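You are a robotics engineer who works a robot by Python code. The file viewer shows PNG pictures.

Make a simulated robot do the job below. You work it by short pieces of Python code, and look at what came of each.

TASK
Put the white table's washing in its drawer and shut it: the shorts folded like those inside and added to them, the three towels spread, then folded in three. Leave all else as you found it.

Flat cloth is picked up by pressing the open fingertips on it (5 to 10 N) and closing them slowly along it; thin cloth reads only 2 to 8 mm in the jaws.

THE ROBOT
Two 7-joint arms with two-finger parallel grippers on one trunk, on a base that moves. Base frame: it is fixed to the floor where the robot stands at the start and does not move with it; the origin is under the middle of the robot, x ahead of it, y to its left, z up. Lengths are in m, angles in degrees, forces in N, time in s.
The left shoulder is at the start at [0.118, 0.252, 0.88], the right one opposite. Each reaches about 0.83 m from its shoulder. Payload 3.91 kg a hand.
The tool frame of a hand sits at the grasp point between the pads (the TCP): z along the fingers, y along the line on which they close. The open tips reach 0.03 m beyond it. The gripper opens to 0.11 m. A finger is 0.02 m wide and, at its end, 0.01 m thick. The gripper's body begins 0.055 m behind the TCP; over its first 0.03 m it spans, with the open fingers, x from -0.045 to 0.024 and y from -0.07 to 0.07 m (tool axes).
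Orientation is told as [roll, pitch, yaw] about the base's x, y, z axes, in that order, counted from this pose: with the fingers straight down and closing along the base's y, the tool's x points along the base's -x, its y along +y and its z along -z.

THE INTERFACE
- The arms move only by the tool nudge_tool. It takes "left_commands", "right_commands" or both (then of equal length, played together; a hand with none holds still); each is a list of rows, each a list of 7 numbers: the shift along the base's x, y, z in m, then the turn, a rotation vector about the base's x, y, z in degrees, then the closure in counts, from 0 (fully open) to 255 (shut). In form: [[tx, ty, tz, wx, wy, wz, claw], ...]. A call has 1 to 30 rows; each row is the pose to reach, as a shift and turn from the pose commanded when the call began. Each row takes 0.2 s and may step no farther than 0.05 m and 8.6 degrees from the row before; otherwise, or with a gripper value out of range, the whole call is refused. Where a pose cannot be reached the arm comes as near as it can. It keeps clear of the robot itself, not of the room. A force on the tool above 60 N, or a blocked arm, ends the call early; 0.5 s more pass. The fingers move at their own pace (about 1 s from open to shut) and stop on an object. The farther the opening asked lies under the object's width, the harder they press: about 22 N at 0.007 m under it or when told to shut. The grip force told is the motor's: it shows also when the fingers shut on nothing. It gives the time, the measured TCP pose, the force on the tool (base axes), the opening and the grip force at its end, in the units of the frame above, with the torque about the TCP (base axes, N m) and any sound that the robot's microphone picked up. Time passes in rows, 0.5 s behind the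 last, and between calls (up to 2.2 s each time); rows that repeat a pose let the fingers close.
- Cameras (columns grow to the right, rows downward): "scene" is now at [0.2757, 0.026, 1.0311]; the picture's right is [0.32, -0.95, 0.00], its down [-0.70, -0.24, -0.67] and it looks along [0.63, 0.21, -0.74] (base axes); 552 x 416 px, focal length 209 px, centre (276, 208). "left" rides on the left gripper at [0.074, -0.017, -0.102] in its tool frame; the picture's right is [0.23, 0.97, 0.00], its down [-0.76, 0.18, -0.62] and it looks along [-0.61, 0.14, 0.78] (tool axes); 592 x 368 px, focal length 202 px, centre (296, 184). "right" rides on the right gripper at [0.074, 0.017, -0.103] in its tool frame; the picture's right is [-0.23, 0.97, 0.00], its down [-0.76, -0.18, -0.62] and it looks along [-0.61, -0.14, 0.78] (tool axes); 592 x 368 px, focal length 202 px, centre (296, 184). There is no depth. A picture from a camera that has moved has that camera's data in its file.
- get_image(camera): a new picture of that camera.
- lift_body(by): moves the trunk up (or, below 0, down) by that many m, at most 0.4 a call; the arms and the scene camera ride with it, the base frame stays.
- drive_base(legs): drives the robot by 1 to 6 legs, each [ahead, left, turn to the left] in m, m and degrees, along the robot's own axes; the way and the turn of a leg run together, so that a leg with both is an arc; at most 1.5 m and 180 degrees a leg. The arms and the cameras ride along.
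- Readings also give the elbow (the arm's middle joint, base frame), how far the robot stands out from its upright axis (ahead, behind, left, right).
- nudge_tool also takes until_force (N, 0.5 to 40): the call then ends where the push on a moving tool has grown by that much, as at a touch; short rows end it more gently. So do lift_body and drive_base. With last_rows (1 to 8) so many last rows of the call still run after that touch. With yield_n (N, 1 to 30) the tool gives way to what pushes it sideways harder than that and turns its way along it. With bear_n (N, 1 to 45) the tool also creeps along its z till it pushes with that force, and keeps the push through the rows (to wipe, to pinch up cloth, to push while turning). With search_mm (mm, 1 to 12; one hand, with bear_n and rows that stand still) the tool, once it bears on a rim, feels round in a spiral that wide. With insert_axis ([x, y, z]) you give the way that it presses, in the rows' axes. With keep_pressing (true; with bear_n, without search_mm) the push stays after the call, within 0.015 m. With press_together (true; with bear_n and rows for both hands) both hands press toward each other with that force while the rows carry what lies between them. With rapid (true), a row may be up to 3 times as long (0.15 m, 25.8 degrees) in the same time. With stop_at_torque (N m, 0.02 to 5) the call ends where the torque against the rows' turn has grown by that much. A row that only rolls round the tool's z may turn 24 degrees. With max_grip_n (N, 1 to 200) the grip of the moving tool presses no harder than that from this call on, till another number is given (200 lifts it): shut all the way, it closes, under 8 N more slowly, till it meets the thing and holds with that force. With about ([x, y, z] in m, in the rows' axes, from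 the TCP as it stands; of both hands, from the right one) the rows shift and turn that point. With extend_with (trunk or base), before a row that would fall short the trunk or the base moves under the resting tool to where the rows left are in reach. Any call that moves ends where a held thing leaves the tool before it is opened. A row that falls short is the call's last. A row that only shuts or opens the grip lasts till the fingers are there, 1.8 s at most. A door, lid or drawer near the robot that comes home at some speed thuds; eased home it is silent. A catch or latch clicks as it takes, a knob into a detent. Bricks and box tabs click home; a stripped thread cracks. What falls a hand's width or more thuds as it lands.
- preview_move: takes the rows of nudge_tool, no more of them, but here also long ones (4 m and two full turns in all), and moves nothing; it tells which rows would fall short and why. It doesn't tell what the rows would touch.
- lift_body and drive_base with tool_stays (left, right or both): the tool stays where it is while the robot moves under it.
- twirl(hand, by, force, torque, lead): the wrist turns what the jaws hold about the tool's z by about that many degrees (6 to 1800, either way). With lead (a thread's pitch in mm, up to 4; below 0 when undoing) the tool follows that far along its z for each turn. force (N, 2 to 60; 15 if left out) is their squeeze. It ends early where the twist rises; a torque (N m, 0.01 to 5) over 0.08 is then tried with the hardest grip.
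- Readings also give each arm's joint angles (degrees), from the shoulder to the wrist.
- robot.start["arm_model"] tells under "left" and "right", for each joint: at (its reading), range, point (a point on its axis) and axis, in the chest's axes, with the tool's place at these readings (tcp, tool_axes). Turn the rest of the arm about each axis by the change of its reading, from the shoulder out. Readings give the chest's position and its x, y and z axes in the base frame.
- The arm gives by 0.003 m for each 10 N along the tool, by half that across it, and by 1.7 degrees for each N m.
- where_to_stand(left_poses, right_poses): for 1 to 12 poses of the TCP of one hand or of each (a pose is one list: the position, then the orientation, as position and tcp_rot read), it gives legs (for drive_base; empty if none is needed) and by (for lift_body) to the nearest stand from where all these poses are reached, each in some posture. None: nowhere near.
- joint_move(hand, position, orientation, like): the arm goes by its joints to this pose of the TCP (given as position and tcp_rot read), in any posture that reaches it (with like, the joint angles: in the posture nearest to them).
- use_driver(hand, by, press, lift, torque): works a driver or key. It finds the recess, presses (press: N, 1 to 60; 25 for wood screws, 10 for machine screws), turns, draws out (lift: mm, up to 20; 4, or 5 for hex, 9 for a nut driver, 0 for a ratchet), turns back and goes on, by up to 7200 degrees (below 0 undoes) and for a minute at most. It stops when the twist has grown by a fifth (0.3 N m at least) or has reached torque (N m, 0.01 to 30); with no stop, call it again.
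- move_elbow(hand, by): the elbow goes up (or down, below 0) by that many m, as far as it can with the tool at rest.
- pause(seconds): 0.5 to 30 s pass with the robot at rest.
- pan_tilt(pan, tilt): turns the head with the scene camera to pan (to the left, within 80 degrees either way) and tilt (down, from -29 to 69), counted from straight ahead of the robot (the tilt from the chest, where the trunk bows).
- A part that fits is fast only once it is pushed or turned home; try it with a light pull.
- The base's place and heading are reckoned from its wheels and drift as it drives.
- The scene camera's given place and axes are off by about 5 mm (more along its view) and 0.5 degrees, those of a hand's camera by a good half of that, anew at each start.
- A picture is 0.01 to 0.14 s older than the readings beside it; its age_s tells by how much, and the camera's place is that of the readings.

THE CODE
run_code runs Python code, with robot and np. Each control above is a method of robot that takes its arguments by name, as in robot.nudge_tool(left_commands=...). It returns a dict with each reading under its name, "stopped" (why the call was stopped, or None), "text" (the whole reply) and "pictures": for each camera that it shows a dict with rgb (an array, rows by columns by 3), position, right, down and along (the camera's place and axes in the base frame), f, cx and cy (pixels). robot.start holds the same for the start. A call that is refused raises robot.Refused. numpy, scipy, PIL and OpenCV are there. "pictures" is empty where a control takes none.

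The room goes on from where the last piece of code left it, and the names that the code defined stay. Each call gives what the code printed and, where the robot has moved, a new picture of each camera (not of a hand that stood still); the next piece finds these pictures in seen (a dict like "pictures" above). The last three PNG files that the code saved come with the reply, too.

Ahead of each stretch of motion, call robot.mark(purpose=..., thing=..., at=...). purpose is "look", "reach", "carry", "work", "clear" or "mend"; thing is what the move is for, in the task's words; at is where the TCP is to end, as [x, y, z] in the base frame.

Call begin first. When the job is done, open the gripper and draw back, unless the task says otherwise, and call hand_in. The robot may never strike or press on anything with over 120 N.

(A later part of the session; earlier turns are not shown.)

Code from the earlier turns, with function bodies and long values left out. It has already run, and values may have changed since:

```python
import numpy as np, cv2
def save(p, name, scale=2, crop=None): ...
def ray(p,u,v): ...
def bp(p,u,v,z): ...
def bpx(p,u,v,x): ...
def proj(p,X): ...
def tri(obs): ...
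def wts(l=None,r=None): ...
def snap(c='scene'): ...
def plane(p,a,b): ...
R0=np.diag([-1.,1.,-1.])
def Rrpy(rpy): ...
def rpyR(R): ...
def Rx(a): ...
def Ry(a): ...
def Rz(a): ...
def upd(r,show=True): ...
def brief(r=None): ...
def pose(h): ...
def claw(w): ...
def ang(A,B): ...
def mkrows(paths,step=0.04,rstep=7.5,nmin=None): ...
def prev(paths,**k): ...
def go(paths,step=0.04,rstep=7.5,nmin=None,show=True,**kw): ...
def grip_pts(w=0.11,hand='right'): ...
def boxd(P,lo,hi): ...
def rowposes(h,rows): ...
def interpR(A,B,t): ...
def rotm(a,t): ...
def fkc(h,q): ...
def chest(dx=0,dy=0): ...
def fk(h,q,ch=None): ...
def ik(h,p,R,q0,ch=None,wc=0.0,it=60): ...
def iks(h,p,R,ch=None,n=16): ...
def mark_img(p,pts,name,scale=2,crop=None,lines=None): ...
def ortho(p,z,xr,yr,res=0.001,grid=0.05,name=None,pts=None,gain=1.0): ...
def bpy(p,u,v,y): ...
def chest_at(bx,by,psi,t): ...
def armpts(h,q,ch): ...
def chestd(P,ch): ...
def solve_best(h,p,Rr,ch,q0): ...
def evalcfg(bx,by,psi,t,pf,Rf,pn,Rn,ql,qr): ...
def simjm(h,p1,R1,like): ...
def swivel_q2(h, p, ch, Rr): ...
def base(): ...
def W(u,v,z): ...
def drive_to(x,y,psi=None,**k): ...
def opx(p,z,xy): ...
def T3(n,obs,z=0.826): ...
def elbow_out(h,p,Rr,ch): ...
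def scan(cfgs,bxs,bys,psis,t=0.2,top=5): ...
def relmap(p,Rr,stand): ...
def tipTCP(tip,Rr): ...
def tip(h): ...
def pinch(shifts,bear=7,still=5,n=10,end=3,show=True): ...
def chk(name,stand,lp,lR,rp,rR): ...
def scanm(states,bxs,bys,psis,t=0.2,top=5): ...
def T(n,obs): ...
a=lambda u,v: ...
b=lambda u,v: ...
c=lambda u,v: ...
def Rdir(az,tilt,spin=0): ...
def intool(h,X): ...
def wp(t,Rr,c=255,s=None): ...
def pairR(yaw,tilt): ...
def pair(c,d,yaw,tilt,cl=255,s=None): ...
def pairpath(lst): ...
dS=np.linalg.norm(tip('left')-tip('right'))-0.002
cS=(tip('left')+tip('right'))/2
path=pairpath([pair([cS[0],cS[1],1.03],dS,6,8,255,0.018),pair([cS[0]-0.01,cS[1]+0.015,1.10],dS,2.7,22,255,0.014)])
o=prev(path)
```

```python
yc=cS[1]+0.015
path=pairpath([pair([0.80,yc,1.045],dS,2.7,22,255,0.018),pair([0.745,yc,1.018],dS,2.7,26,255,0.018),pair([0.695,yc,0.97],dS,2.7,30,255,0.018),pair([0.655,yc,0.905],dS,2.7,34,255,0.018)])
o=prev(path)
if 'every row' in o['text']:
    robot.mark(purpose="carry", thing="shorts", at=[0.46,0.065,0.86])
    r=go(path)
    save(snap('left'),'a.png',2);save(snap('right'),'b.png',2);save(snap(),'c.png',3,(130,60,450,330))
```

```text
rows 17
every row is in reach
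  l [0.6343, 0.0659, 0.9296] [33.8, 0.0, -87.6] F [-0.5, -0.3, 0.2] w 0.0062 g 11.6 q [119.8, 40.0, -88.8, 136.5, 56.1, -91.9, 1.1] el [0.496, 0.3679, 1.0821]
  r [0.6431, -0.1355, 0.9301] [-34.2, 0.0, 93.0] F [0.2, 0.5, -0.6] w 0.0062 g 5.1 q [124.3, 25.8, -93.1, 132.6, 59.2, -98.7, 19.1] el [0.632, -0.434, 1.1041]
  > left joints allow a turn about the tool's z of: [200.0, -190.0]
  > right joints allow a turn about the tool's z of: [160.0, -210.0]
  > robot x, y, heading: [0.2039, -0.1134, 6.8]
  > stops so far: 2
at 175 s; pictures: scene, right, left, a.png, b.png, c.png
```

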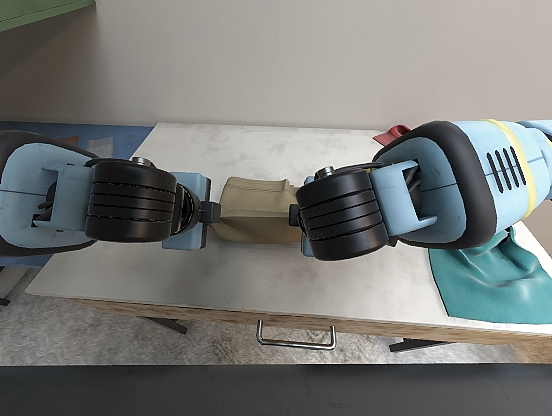

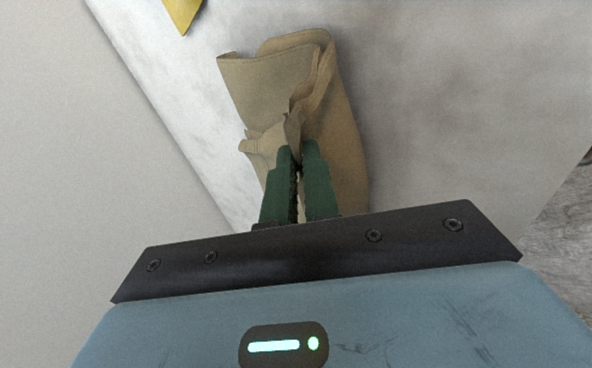

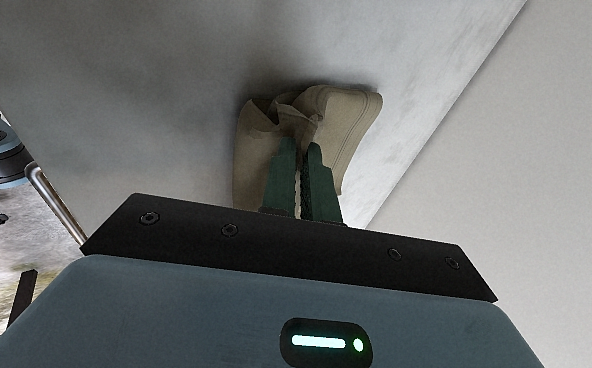

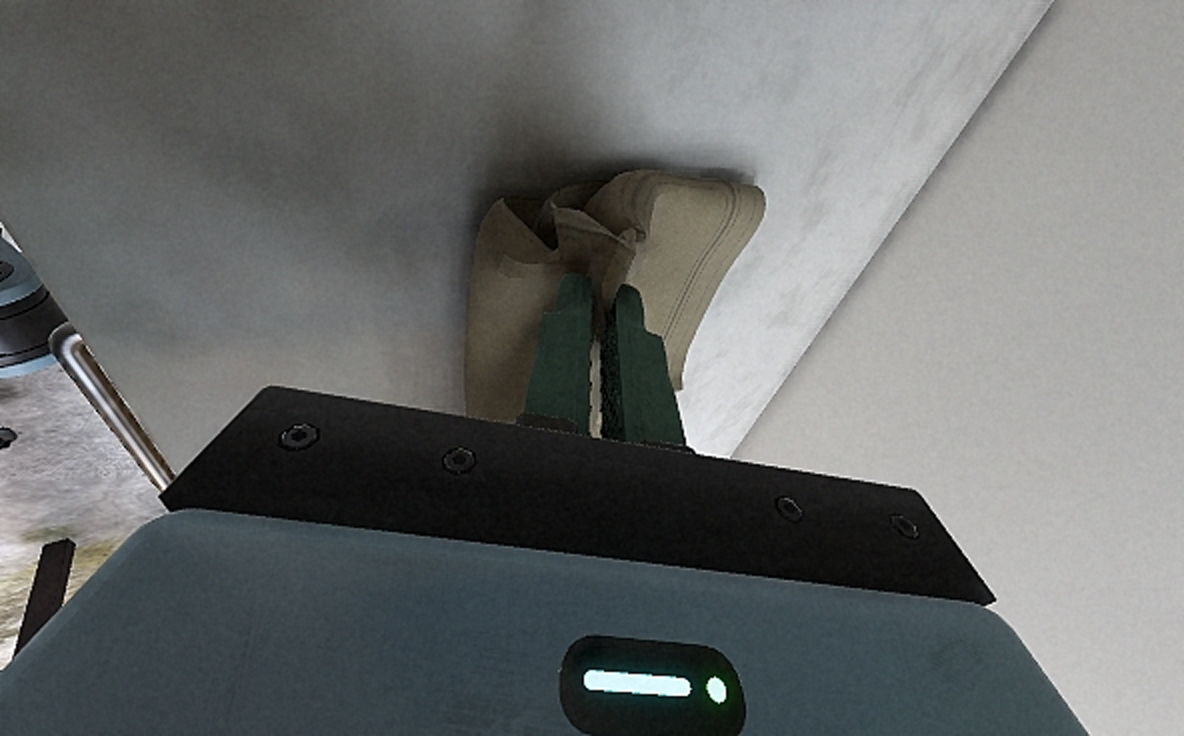

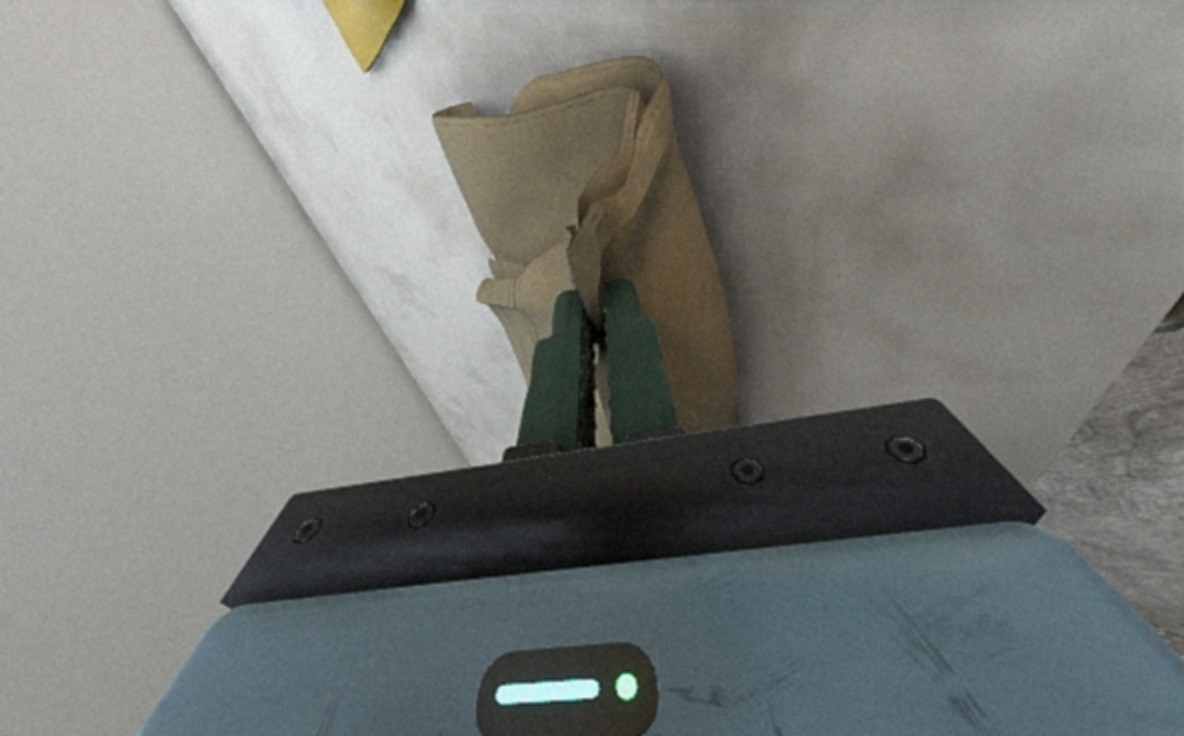

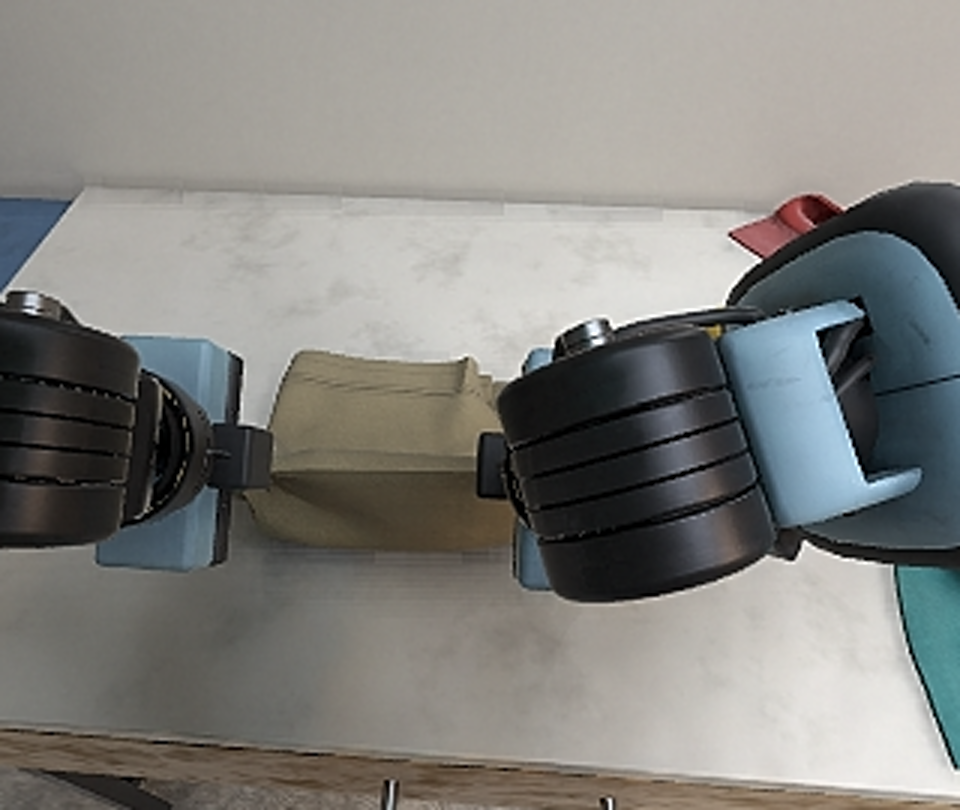

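```python
r=drive_to(0.03,-0.065,2.7,tool_stays='both')
c=(tip('left')+tip('right'))/2;print(c)
path=pairpath([pair([0.675,c[1],1.0],dS,2.7,34,255,0.02),pair([0.62,c[1],0.995],dS,2.7,36,255,0.02)])
o=prev(path)
if 'every row' in o['text']:
    r=go(path)
    save(snap('left'),'a.png',2);save(snap('right'),'b.png',2);save(snap(),'c.png',3,(130,40,450,310))
```

```text
l [0.6333, 0.0661, 0.9291] [34.3, 0.1, -87.6] F [-0.7, -0.3, -0.1] w 0.0062 g 11.3 q [119.5, 28.7, -88.1, 101.0, 56.3, -81.3, -15.9] el [0.391, 0.339, 1.0791]
  r [0.6417, -0.1353, 0.9293] [-34.2, -0.1, 92.6] F [0.2, 0.8, -1.0] w 0.0062 g 5.6 q [123.0, 28.4, -92.4, 101.0, 58.4, -78.8, -13.6] el [0.4269, -0.43, 1.0948]
  > robot x, y, heading: [0.0272, -0.0609, 2.8]
  > stops so far: 2
[ 0.65436616 -0.03382032  0.90440235]
rows 8
every row is in reach
  l [0.5966, 0.0666, 1.0201] [36.0, -0.2, -87.2] F [-0.1, -1.0, -0.7] w 0.0062 g 11.7 q [127.6, 30.5, -82.6, 108.2, 63.8, -90.1, -13.8] el [0.383, 0.3491, 1.124]
  r [0.6063, -0.1352, 1.0199] [-36.1, -0.2, 92.8] F [0.3, 1.2, -1.4] w 0.0062 g 5.3 q [131.1, 30.0, -86.9, 107.8, 65.8, -87.2, -12.3] el [0.4179, -0.4381, 1.1399]
  > left joints allow a turn about the tool's z of: [160.0, -200.0]
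  > right joints allow a turn about the tool's z of: [200.0, -160.0]
  > robot x, y, heading: [0.0271, -0.0609, 2.8]
  > stops so far: 2
at 182 s; pictures: scene, right, left, a.png, b.png, c.png
```

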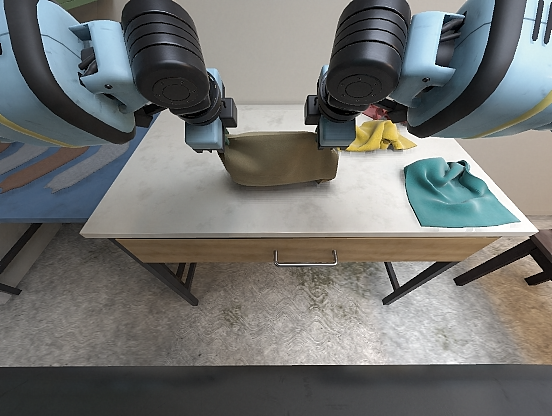

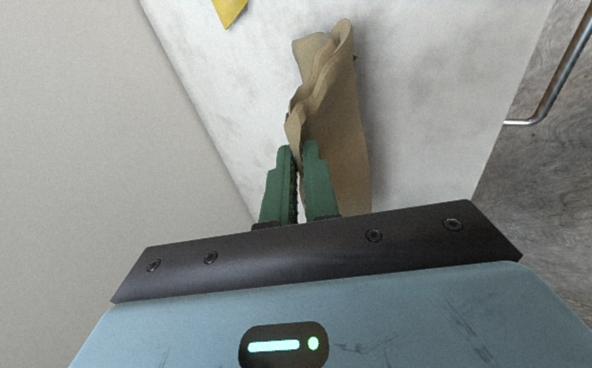

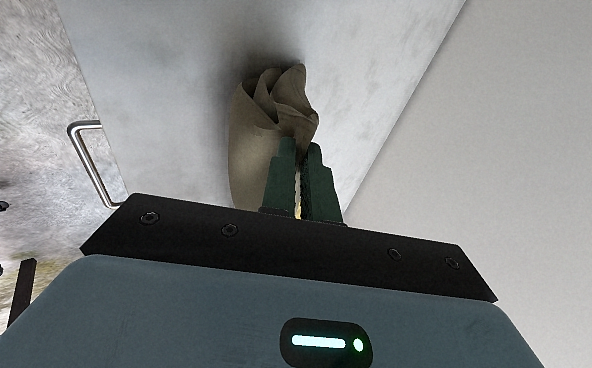

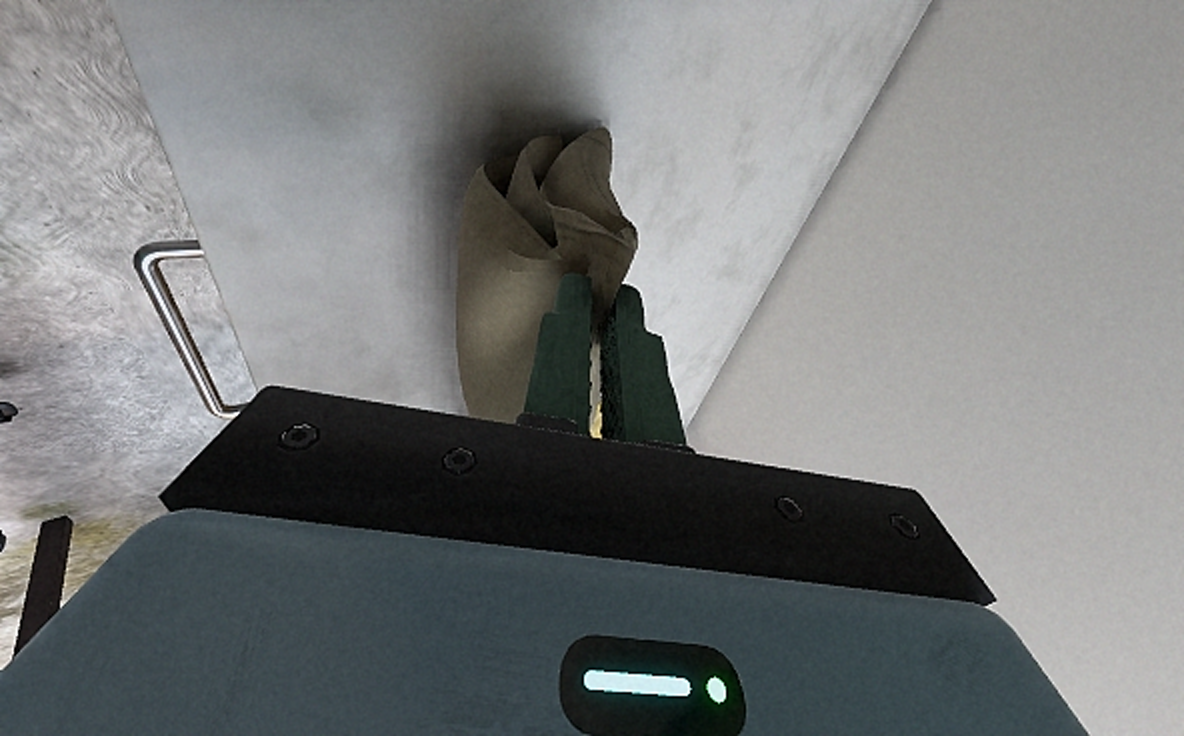

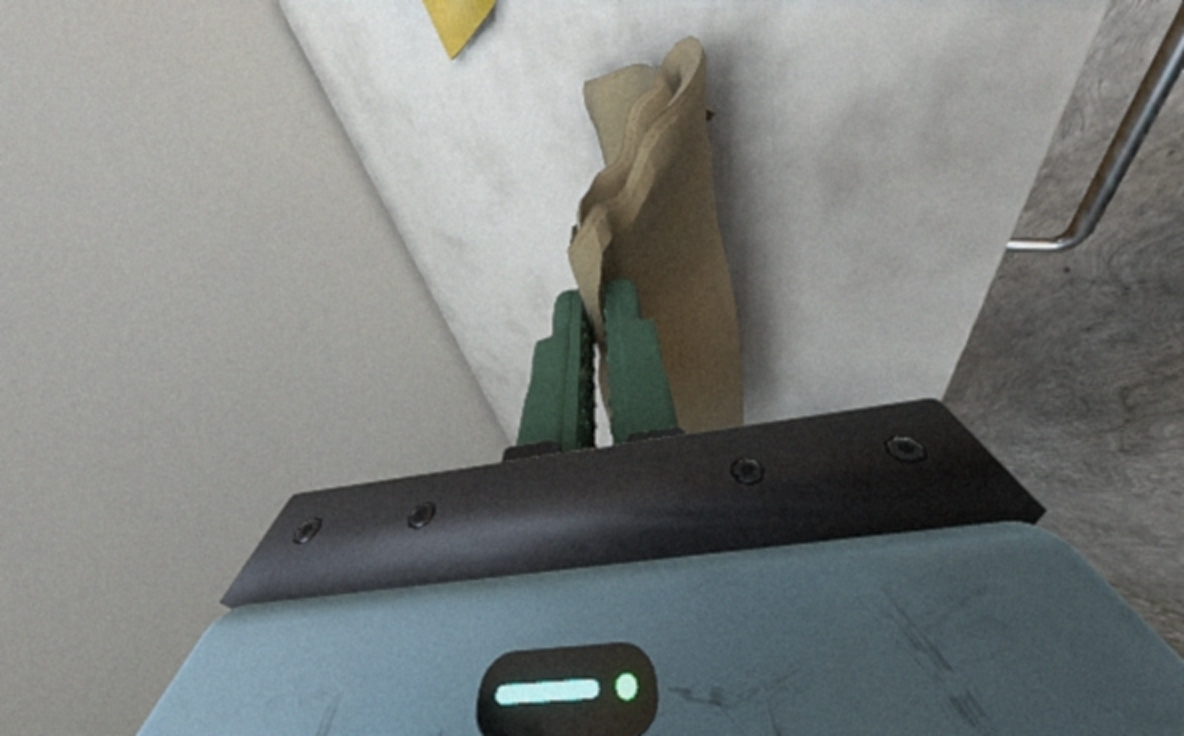

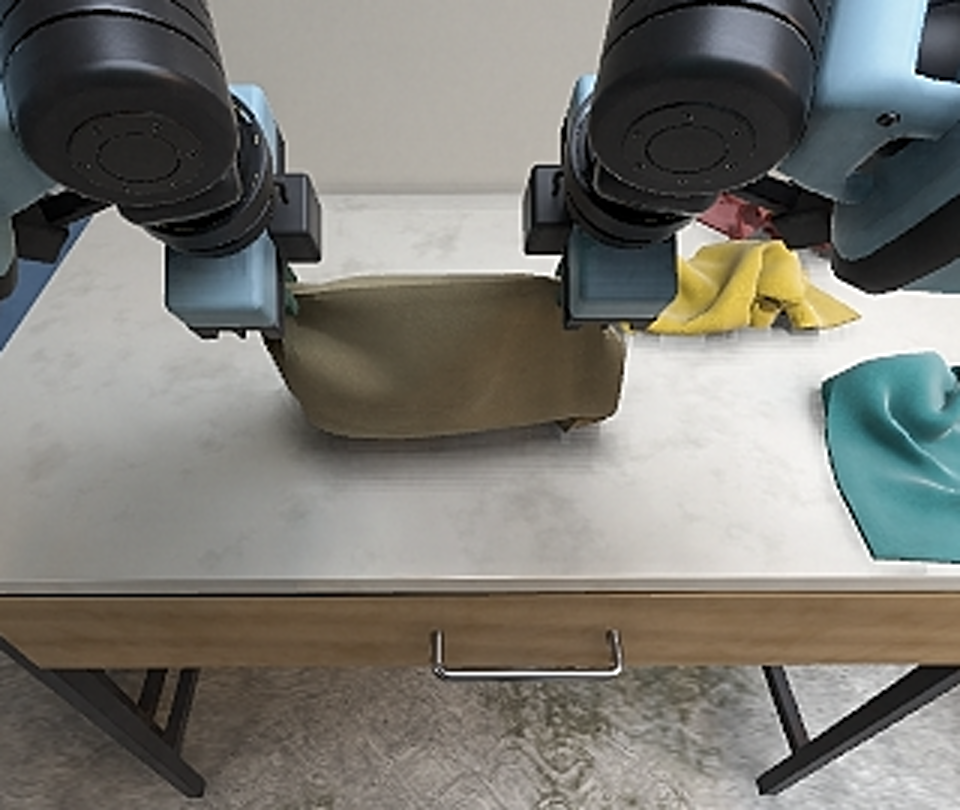

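```python
def pair2(c,d,yaw,tilt,roll,yl=0,yr=0,cl=255,s=None):
    M=Rz(yaw)@Rx(roll);e=M@np.array([0,d/2,0])
    RL=M@Ry(-tilt)@Rz(-90+yl)@R0;RR=M@Ry(-tilt)@Rz(90+yr)@R0
    return wp(np.array(c)+e,RL,cl,s),wp(np.array(c)-e,RR,cl,s)
robot.mark(purpose="mend", thing="shorts: tucked hem corner", at=[0.7,0.066,1.11])
path=pairpath([pair2([0.70,c[1],1.10],dS,2.7,30,-9,0,22,255,0.02)])
o=prev(path)
if 'every row' in o['text']:
    r=go(path)
    save(snap('left'),'a.png',2);save(snap('right'),'b.png',2);save(snap(),'c.png',4,(150,20,430,260))
```

```text
rows 8
every row is in reach
  l [0.6806, 0.068, 1.1092] [30.1, -8.8, -87.5] F [-0.6, -1.0, -0.5] w 0.0062 g 10.9 q [132.3, 22.2, -74.3, 77.3, 75.9, -87.8, -33.6] el [0.3969, 0.305, 1.155]
  r [0.6893, -0.1296, 1.1405] [-25.0, 19.2, 113.0] F [0.3, 1.3, -2.5] w 0.0062 g 4.5 q [143.4, 13.8, -87.0, 67.9, 78.0, -94.4, -62.8] el [0.4211, -0.3481, 1.2117]
  > left joints allow a turn about the tool's z of: [140.0, -210.0]
  > right joints allow a turn about the tool's z of: [240.0, -110.0]
  > robot x, y, heading: [0.0272, -0.0609, 2.8]
  > stops so far: 2
at 186 s; pictures: scene, right, left, a.png, b.png, c.png
```

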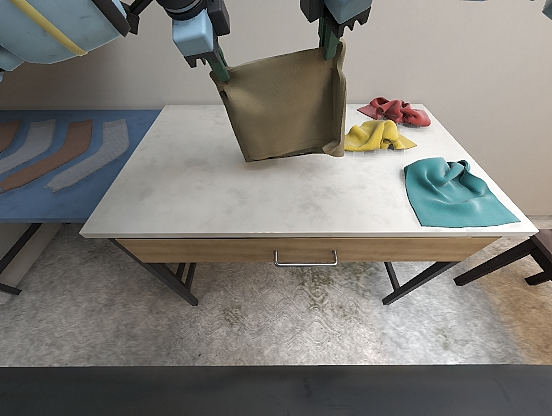

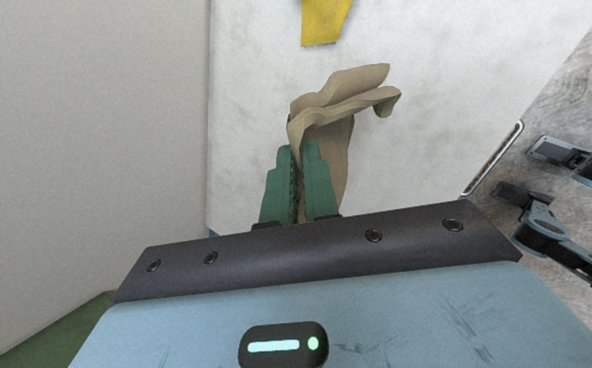

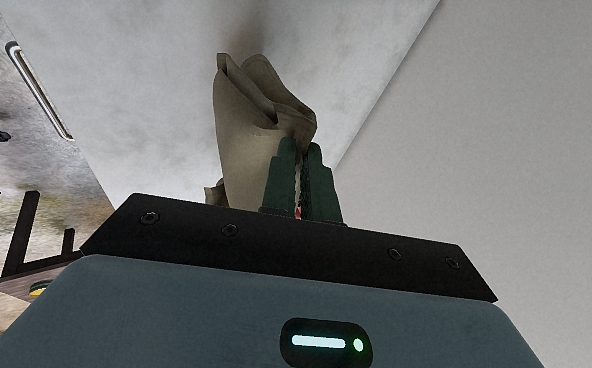

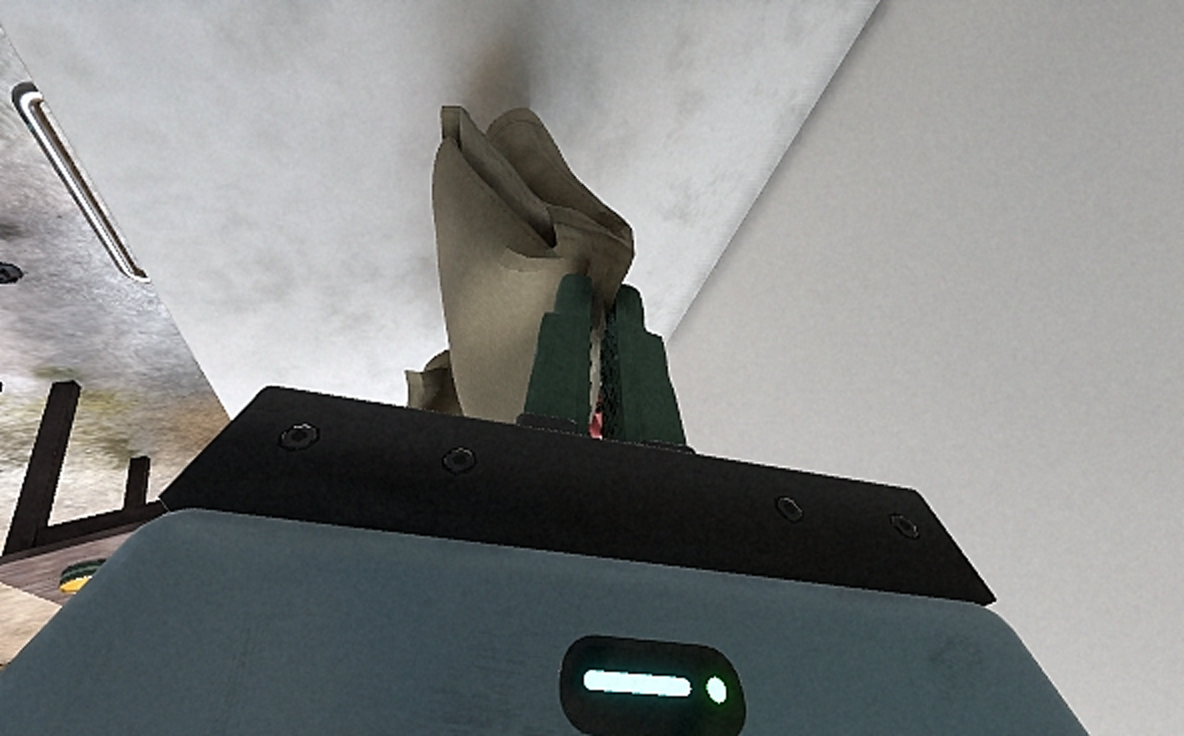

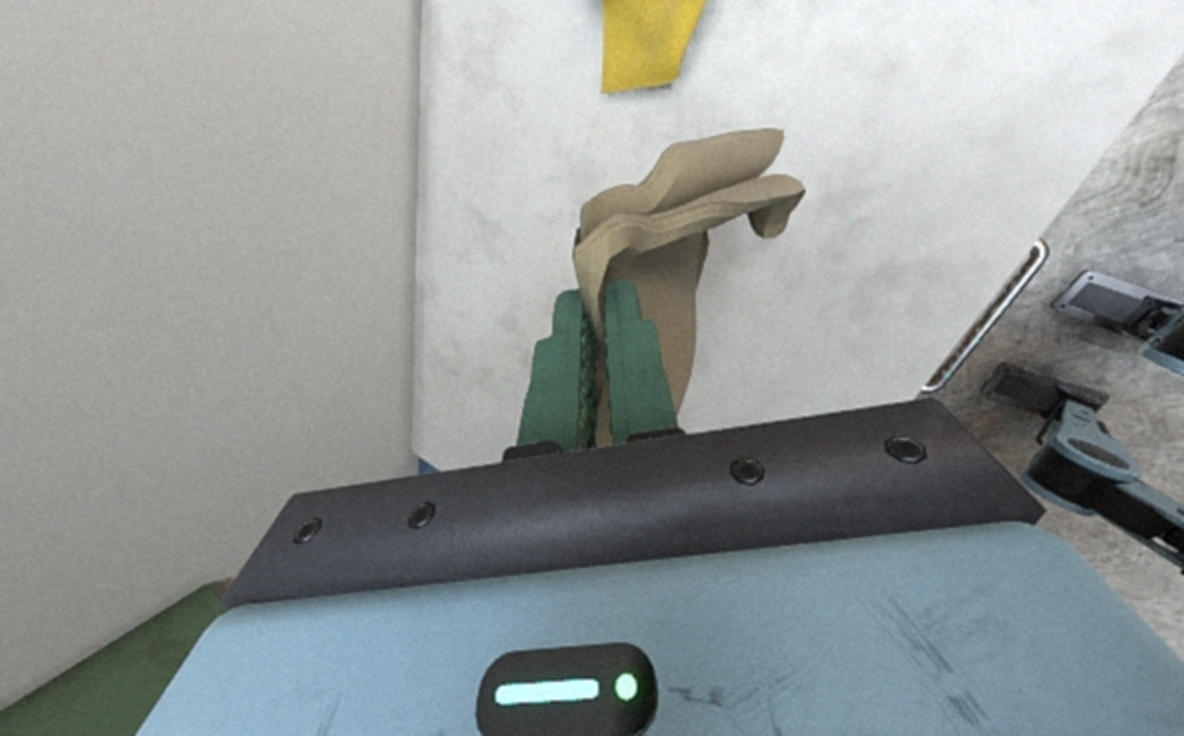

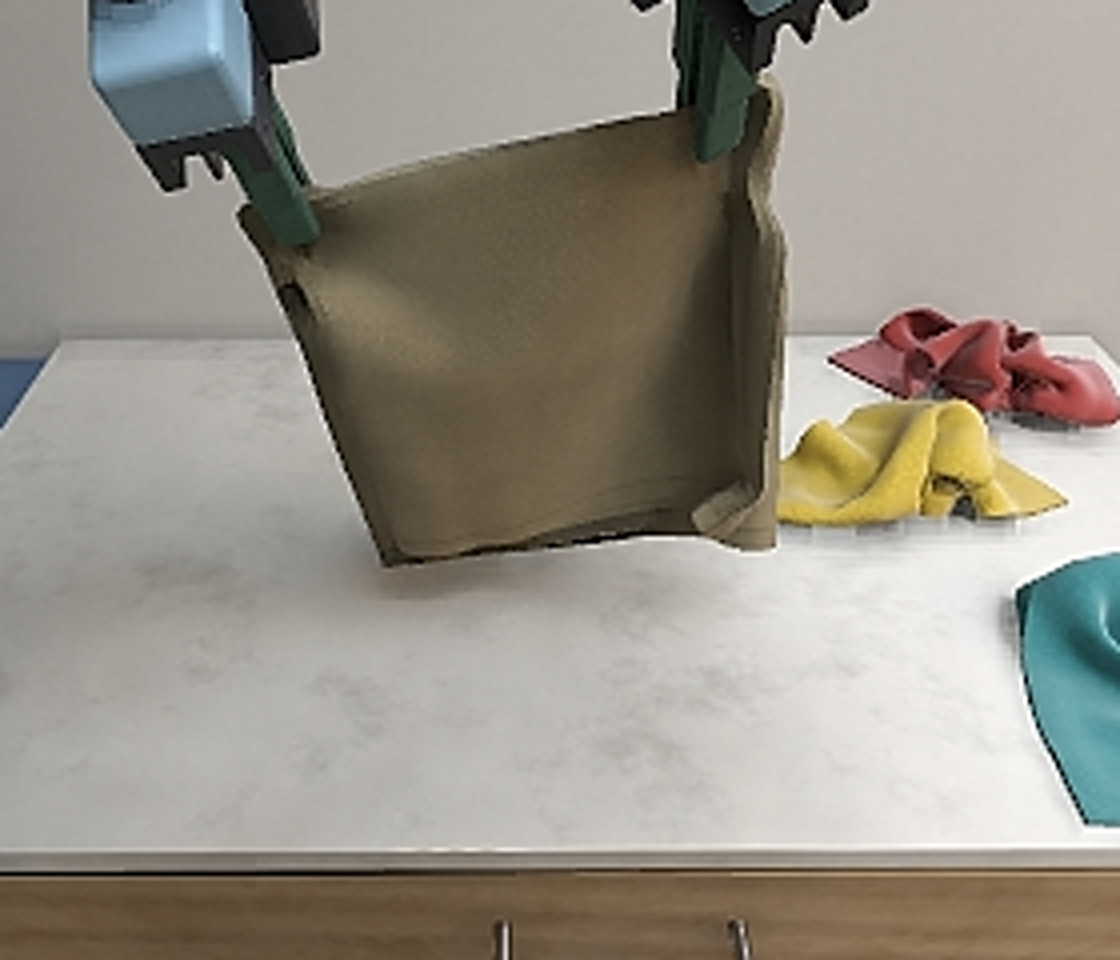

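```python
robot.mark(purpose="carry", thing="shorts", at=[0.46,0.1,0.86])
path=pairpath([pair2([0.72,-0.09,1.075],dS,22,32,-16,0,10,255,0.03),
               pair2([0.69,-0.055,1.045],dS,22,34,-16,0,5,255,0.02),
               pair2([0.63,0.01,1.0],dS,22,38,-15,0,0,255,0.02),
               pair2([0.575,0.06,0.945],dS,18,42,-10,0,0,255,0.02)])
o=prev(path)
if 'every row' in o['text']:
    r=go(path)
    save(snap('left'),'a.png',2);save(snap('right'),'b.png',2);save(snap(),'c.png',4,(130,60,410,260))
```

```text
rows 17
every row is in reach
  l [0.5239, 0.1525, 0.9495] [42.1, -10.1, -72.2] F [0.4, -1.2, 0.1] w 0.0062 g 11.6 q [119.6, 49.5, -87.9, 133.4, 47.2, -89.7, 12.5] el [0.3179, 0.436, 1.081]
  r [0.5857, -0.0369, 0.9858] [-42.0, 10.1, 108.0] F [0.1, 1.1, -1.0] w 0.0062 g 4.8 q [129.3, 16.2, -92.2, 106.4, 54.9, -85.5, -16.7] el [0.4409, -0.361, 1.1321]
  > left joints allow a turn about the tool's z of: [210.0, -190.0]
  > right joints allow a turn about the tool's z of: [250.0, -170.0]
  > robot x, y, heading: [0.0272, -0.0609, 2.8]
  > stops so far: 2
at 191 s; pictures: scene, right, left, a.png, b.png, c.png
```

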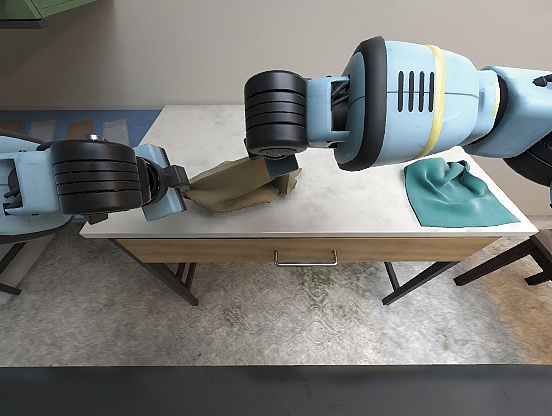

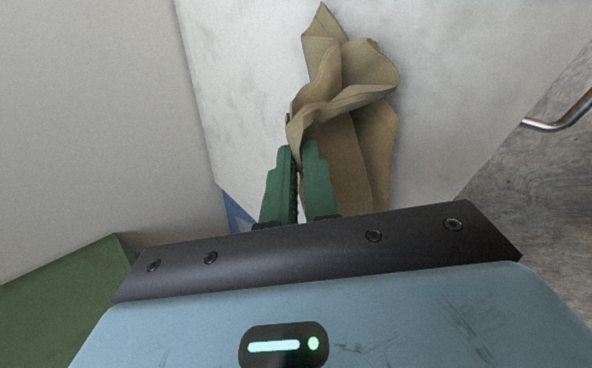

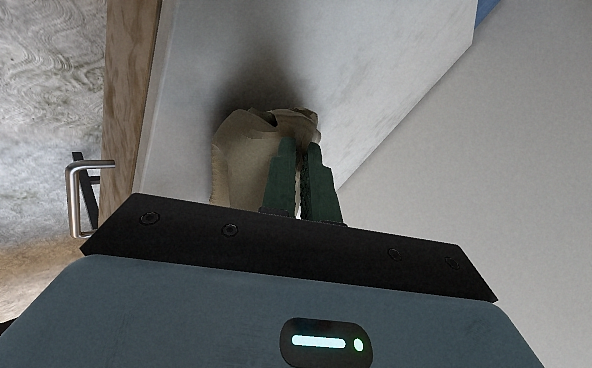

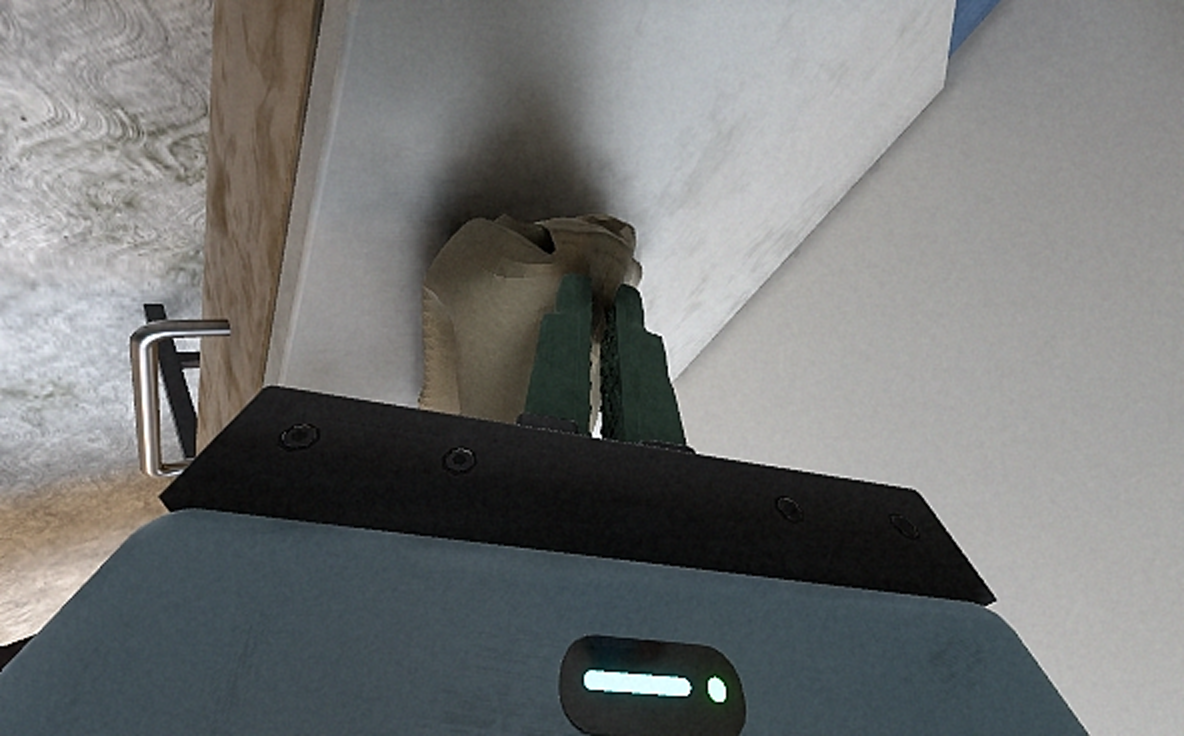

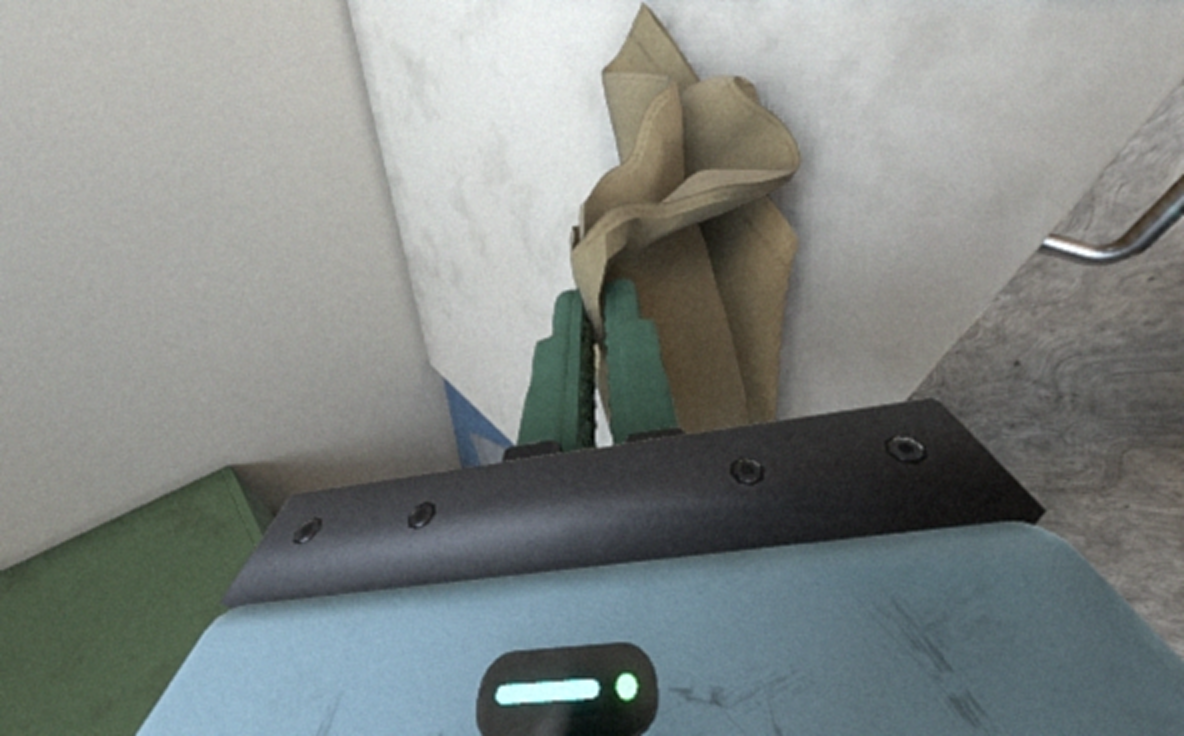

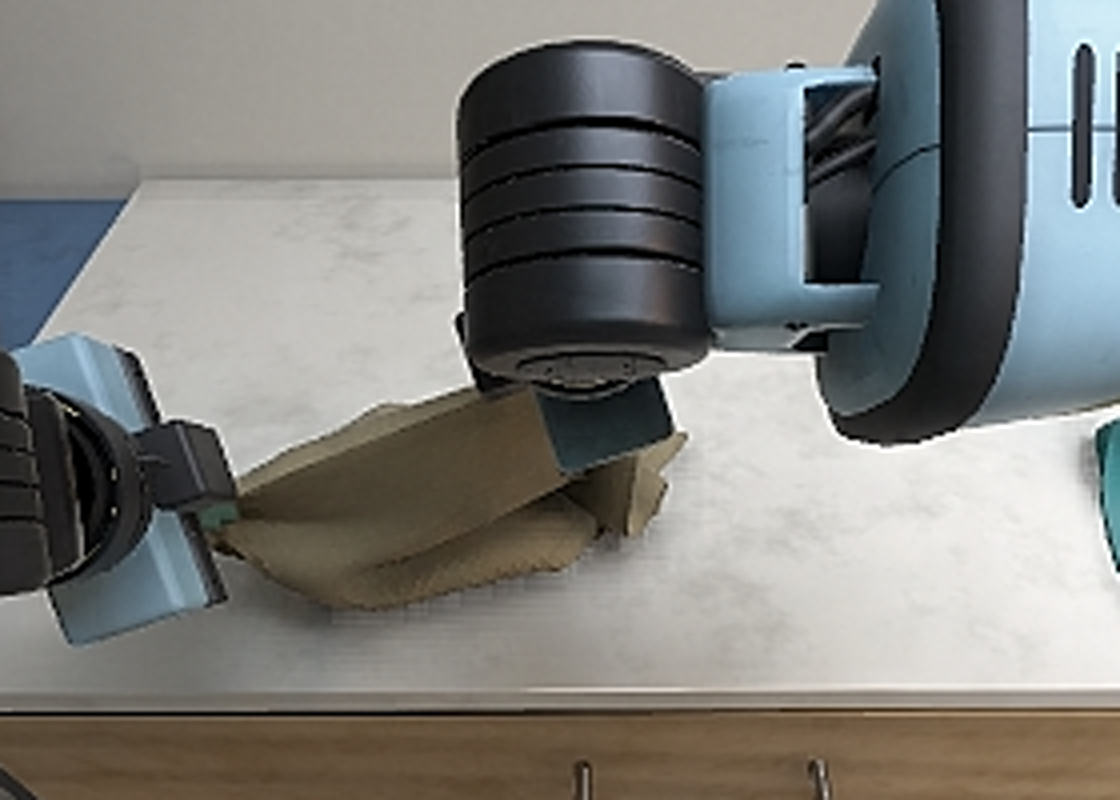

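```python
robot.mark(purpose="mend", thing="shorts: crumpled hems", at=[0.61,0.066,1.1])
path=pairpath([pair2([0.60,0.02,1.03],dS,10,38,-5,0,0,255,0.025),pair2([0.63,-0.03,1.085],dS,2.7,35,0,0,0,255,0.02)])
r=go(path)
save(snap('left'),'a.png',2);save(snap('right'),'b.png',2);save(snap(),'c.png',4,(130,20,410,240))
def chain_sim(rowsxz,tau=0.08,L=0.22,N=11,z0=0.265,dt=0.001,T=2.0,mu=0.3,bend=0.0):
    t=np.arange(0,T,dt);tr=np.arange(len(rowsxz)+1)*0.2;P=np.vstack([[0,0],rowsxz])
    H=np.stack([np.interp(t,tr,P[:,0]),np.interp(t,tr,P[:,1])+z0],1)
    for _ in range(2):
        o=H.copy()
        for i in range(1,len(t)): o[i]=o[i-1]+(H[i]-o[i-1])*dt/tau
        H=o
    l=L/N;X=np.stack([np.zeros(N+1),z0-l*np.arange(N+1)],1);V=np.zeros_like(X);touch=None
    for i in range(len(t)):
        V[:,1]-=9.81*dt;V*=1-1.0*dt;Xn=X+V*dt
        for it in range(12):
            Xn[0]=H[i]
            for s in(0,1):
                a=np.arange(s,N,2);d=Xn[a+1]-Xn[a];n=np.linalg.norm(d,axis=1,keepdims=True);c=(n-l)*d/n
                w=np.where(a==0,0,0.5)[:,None];Xn[a]+=w*c;Xn[a+1]-=(1-w)*c
        m=Xn[:,1]<0
        if m.any():
            if touch is None:
                d=Xn[-1]-Xn[-3];touch=(round(t[i],2),'end angle',round(np.degrees(np.arctan2(d[0],-d[1]))),'hand',np.round(H[i],3).tolist(),'end x',round(Xn[-1,0],3))
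            pen=-Xn[m,1];Xn[m,1]=0;dx=Xn[m,0]-X[m,0];Xn[m,0]-=np.sign(dx)*np.minimum(np.abs(dx),mu*pen)
        V=(Xn-X)/dt;X=Xn
    return touch,np.round(X[[0,3,6,9,11]],3).tolist()
for name,rw in {'a':[(0.07,0),(0.14,0),(0.05,-0.11),(-0.04,-0.19),(-0.10,-0.21)],'b':[(0.08,0),(0.16,0),(0.05,-0.09),(-0.05,-0.19),(-0.10,-0.21)],'c':[(0.07,0),(0.14,0),(0.04,-0.04),(-0.04,-0.16),(-0.10,-0.21)],'d':[(0.14,0),(0.14,0),(0.04,-0.1),(-0.05,-0.19),(-0.10,-0.21)]}.items():
    for tau in(0.04,0.08,0.12): print(name,tau,*chain_sim(rw,tau,T=1.6))
```

```text
l [0.6078, 0.0693, 1.1096] [34.8, 0.1, -86.7] F [-0.6, 0.0, -0.7] w 0.0062 g 10.8 q [137.6, 27.6, -80.2, 98.1, 74.2, -93.7, -20.9] el [0.378, 0.3331, 1.178]
  r [0.6177, -0.1316, 1.1086] [-35.1, 0.3, 92.3] F [0.1, 0.5, -2.1] w 0.0062 g 4.5 q [137.8, 26.0, -80.6, 97.4, 73.9, -93.6, -20.4] el [0.4159, -0.417, 1.1801]
  > left joints allow a turn about the tool's z of: [150.0, -200.0]
  > right joints allow a turn about the tool's z of: [200.0, -150.0]
  > robot x, y, heading: [0.0272, -0.061, 2.8]
  > stops so far: 2
a 0.04 (np.float64(0.73), 'end angle', 105, 'hand', [0.026, 0.135], 'end x', np.float64(0.179)) [[-0.1, 0.055], [-0.085, 0.0], [-0.025, 0.0], [0.035, 0.0], [0.075, 0.0]]
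a 0.08 (np.float64(0.76), 'end angle', 67, 'hand', [0.047, 0.16], 'end x', np.float64(0.188)) [[-0.1, 0.055], [-0.074, 0.001], [-0.014, 0.0], [0.046, 0.0], [0.086, 0.0]]
a 0.12 (np.float64(0.74), 'end angle', 37, 'hand', [0.068, 0.194], 'end x', np.float64(0.171)) [[-0.098, 0.056], [-0.065, 0.007], [-0.006, 0.0], [0.054, 0.0], [0.094, 0.0]]
b 0.04 (np.float64(0.78), 'end angle', 120, 'hand', [-0.003, 0.122], 'end x', np.float64(0.151)) [[-0.1, 0.055], [-0.108, 0.0], [-0.048, 0.0], [0.012, 0.0], [0.052, 0.0]]
b 0.08 (np.float64(0.82), 'end angle', 74, 'hand', [0.019, 0.143], 'end x', np.float64(0.174)) [[-0.1, 0.055], [-0.101, 0.0], [-0.041, 0.0], [0.019, 0.0], [0.059, 0.0]]
b 0.12 (np.float64(0.82), 'end angle', 55, 'hand', [0.043, 0.17], 'end x', np.float64(0.177)) [[-0.098, 0.056], [-0.091, 0.0], [-0.031, 0.0], [0.029, 0.0], [0.069, 0.0]]
c 0.04 (np.float64(0.82), 'end angle', 91, 'hand', [-0.018, 0.138], 'end x', np.float64(0.127)) [[-0.1, 0.055], [-0.114, 0.0], [-0.054, 0.0], [0.006, 0.0], [0.046, 0.0]]
c 0.08 (np.float64(0.85), 'end angle', 60, 'hand', [0.005, 0.165], 'end x', np.float64(0.141)) [[-0.1, 0.055], [-0.116, 0.0], [-0.056, 0.0], [0.004, 0.0], [0.044, 0.0]]
c 0.12 (np.float64(0.87), 'end angle', 44, 'hand', [0.023, 0.185], 'end x', np.float64(0.138)) [[-0.098, 0.057], [-0.075, 0.014], [-0.049, 0.0], [0.011, 0.0], [0.051, 0.0]]
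d 0.04 (np.float64(0.72), 'end angle', 41, 'hand', [0.022, 0.147], 'end x', np.float64(0.183)) [[-0.1, 0.055], [-0.132, 0.015], [-0.079, 0.0], [-0.019, 0.0], [0.021, 0.0]]
d 0.08 (np.float64(0.77), 'end angle', 51, 'hand', [0.035, 0.16], 'end x', np.float64(0.184)) [[-0.1, 0.055], [-0.086, 0.0], [-0.066, 0.0], [-0.006, 0.0], [0.034, 0.0]]
d 0.12 (np.float64(0.79), 'end angle', 43, 'hand', [0.05, 0.178], 'end x', np.float64(0.177)) [[-0.098, 0.056], [-0.1, 0.0], [-0.04, 0.0], [0.02, 0.0], [0.06, 0.0]]
at 195 s; pictures: scene, right, left, a.png, b.png, c.png
```

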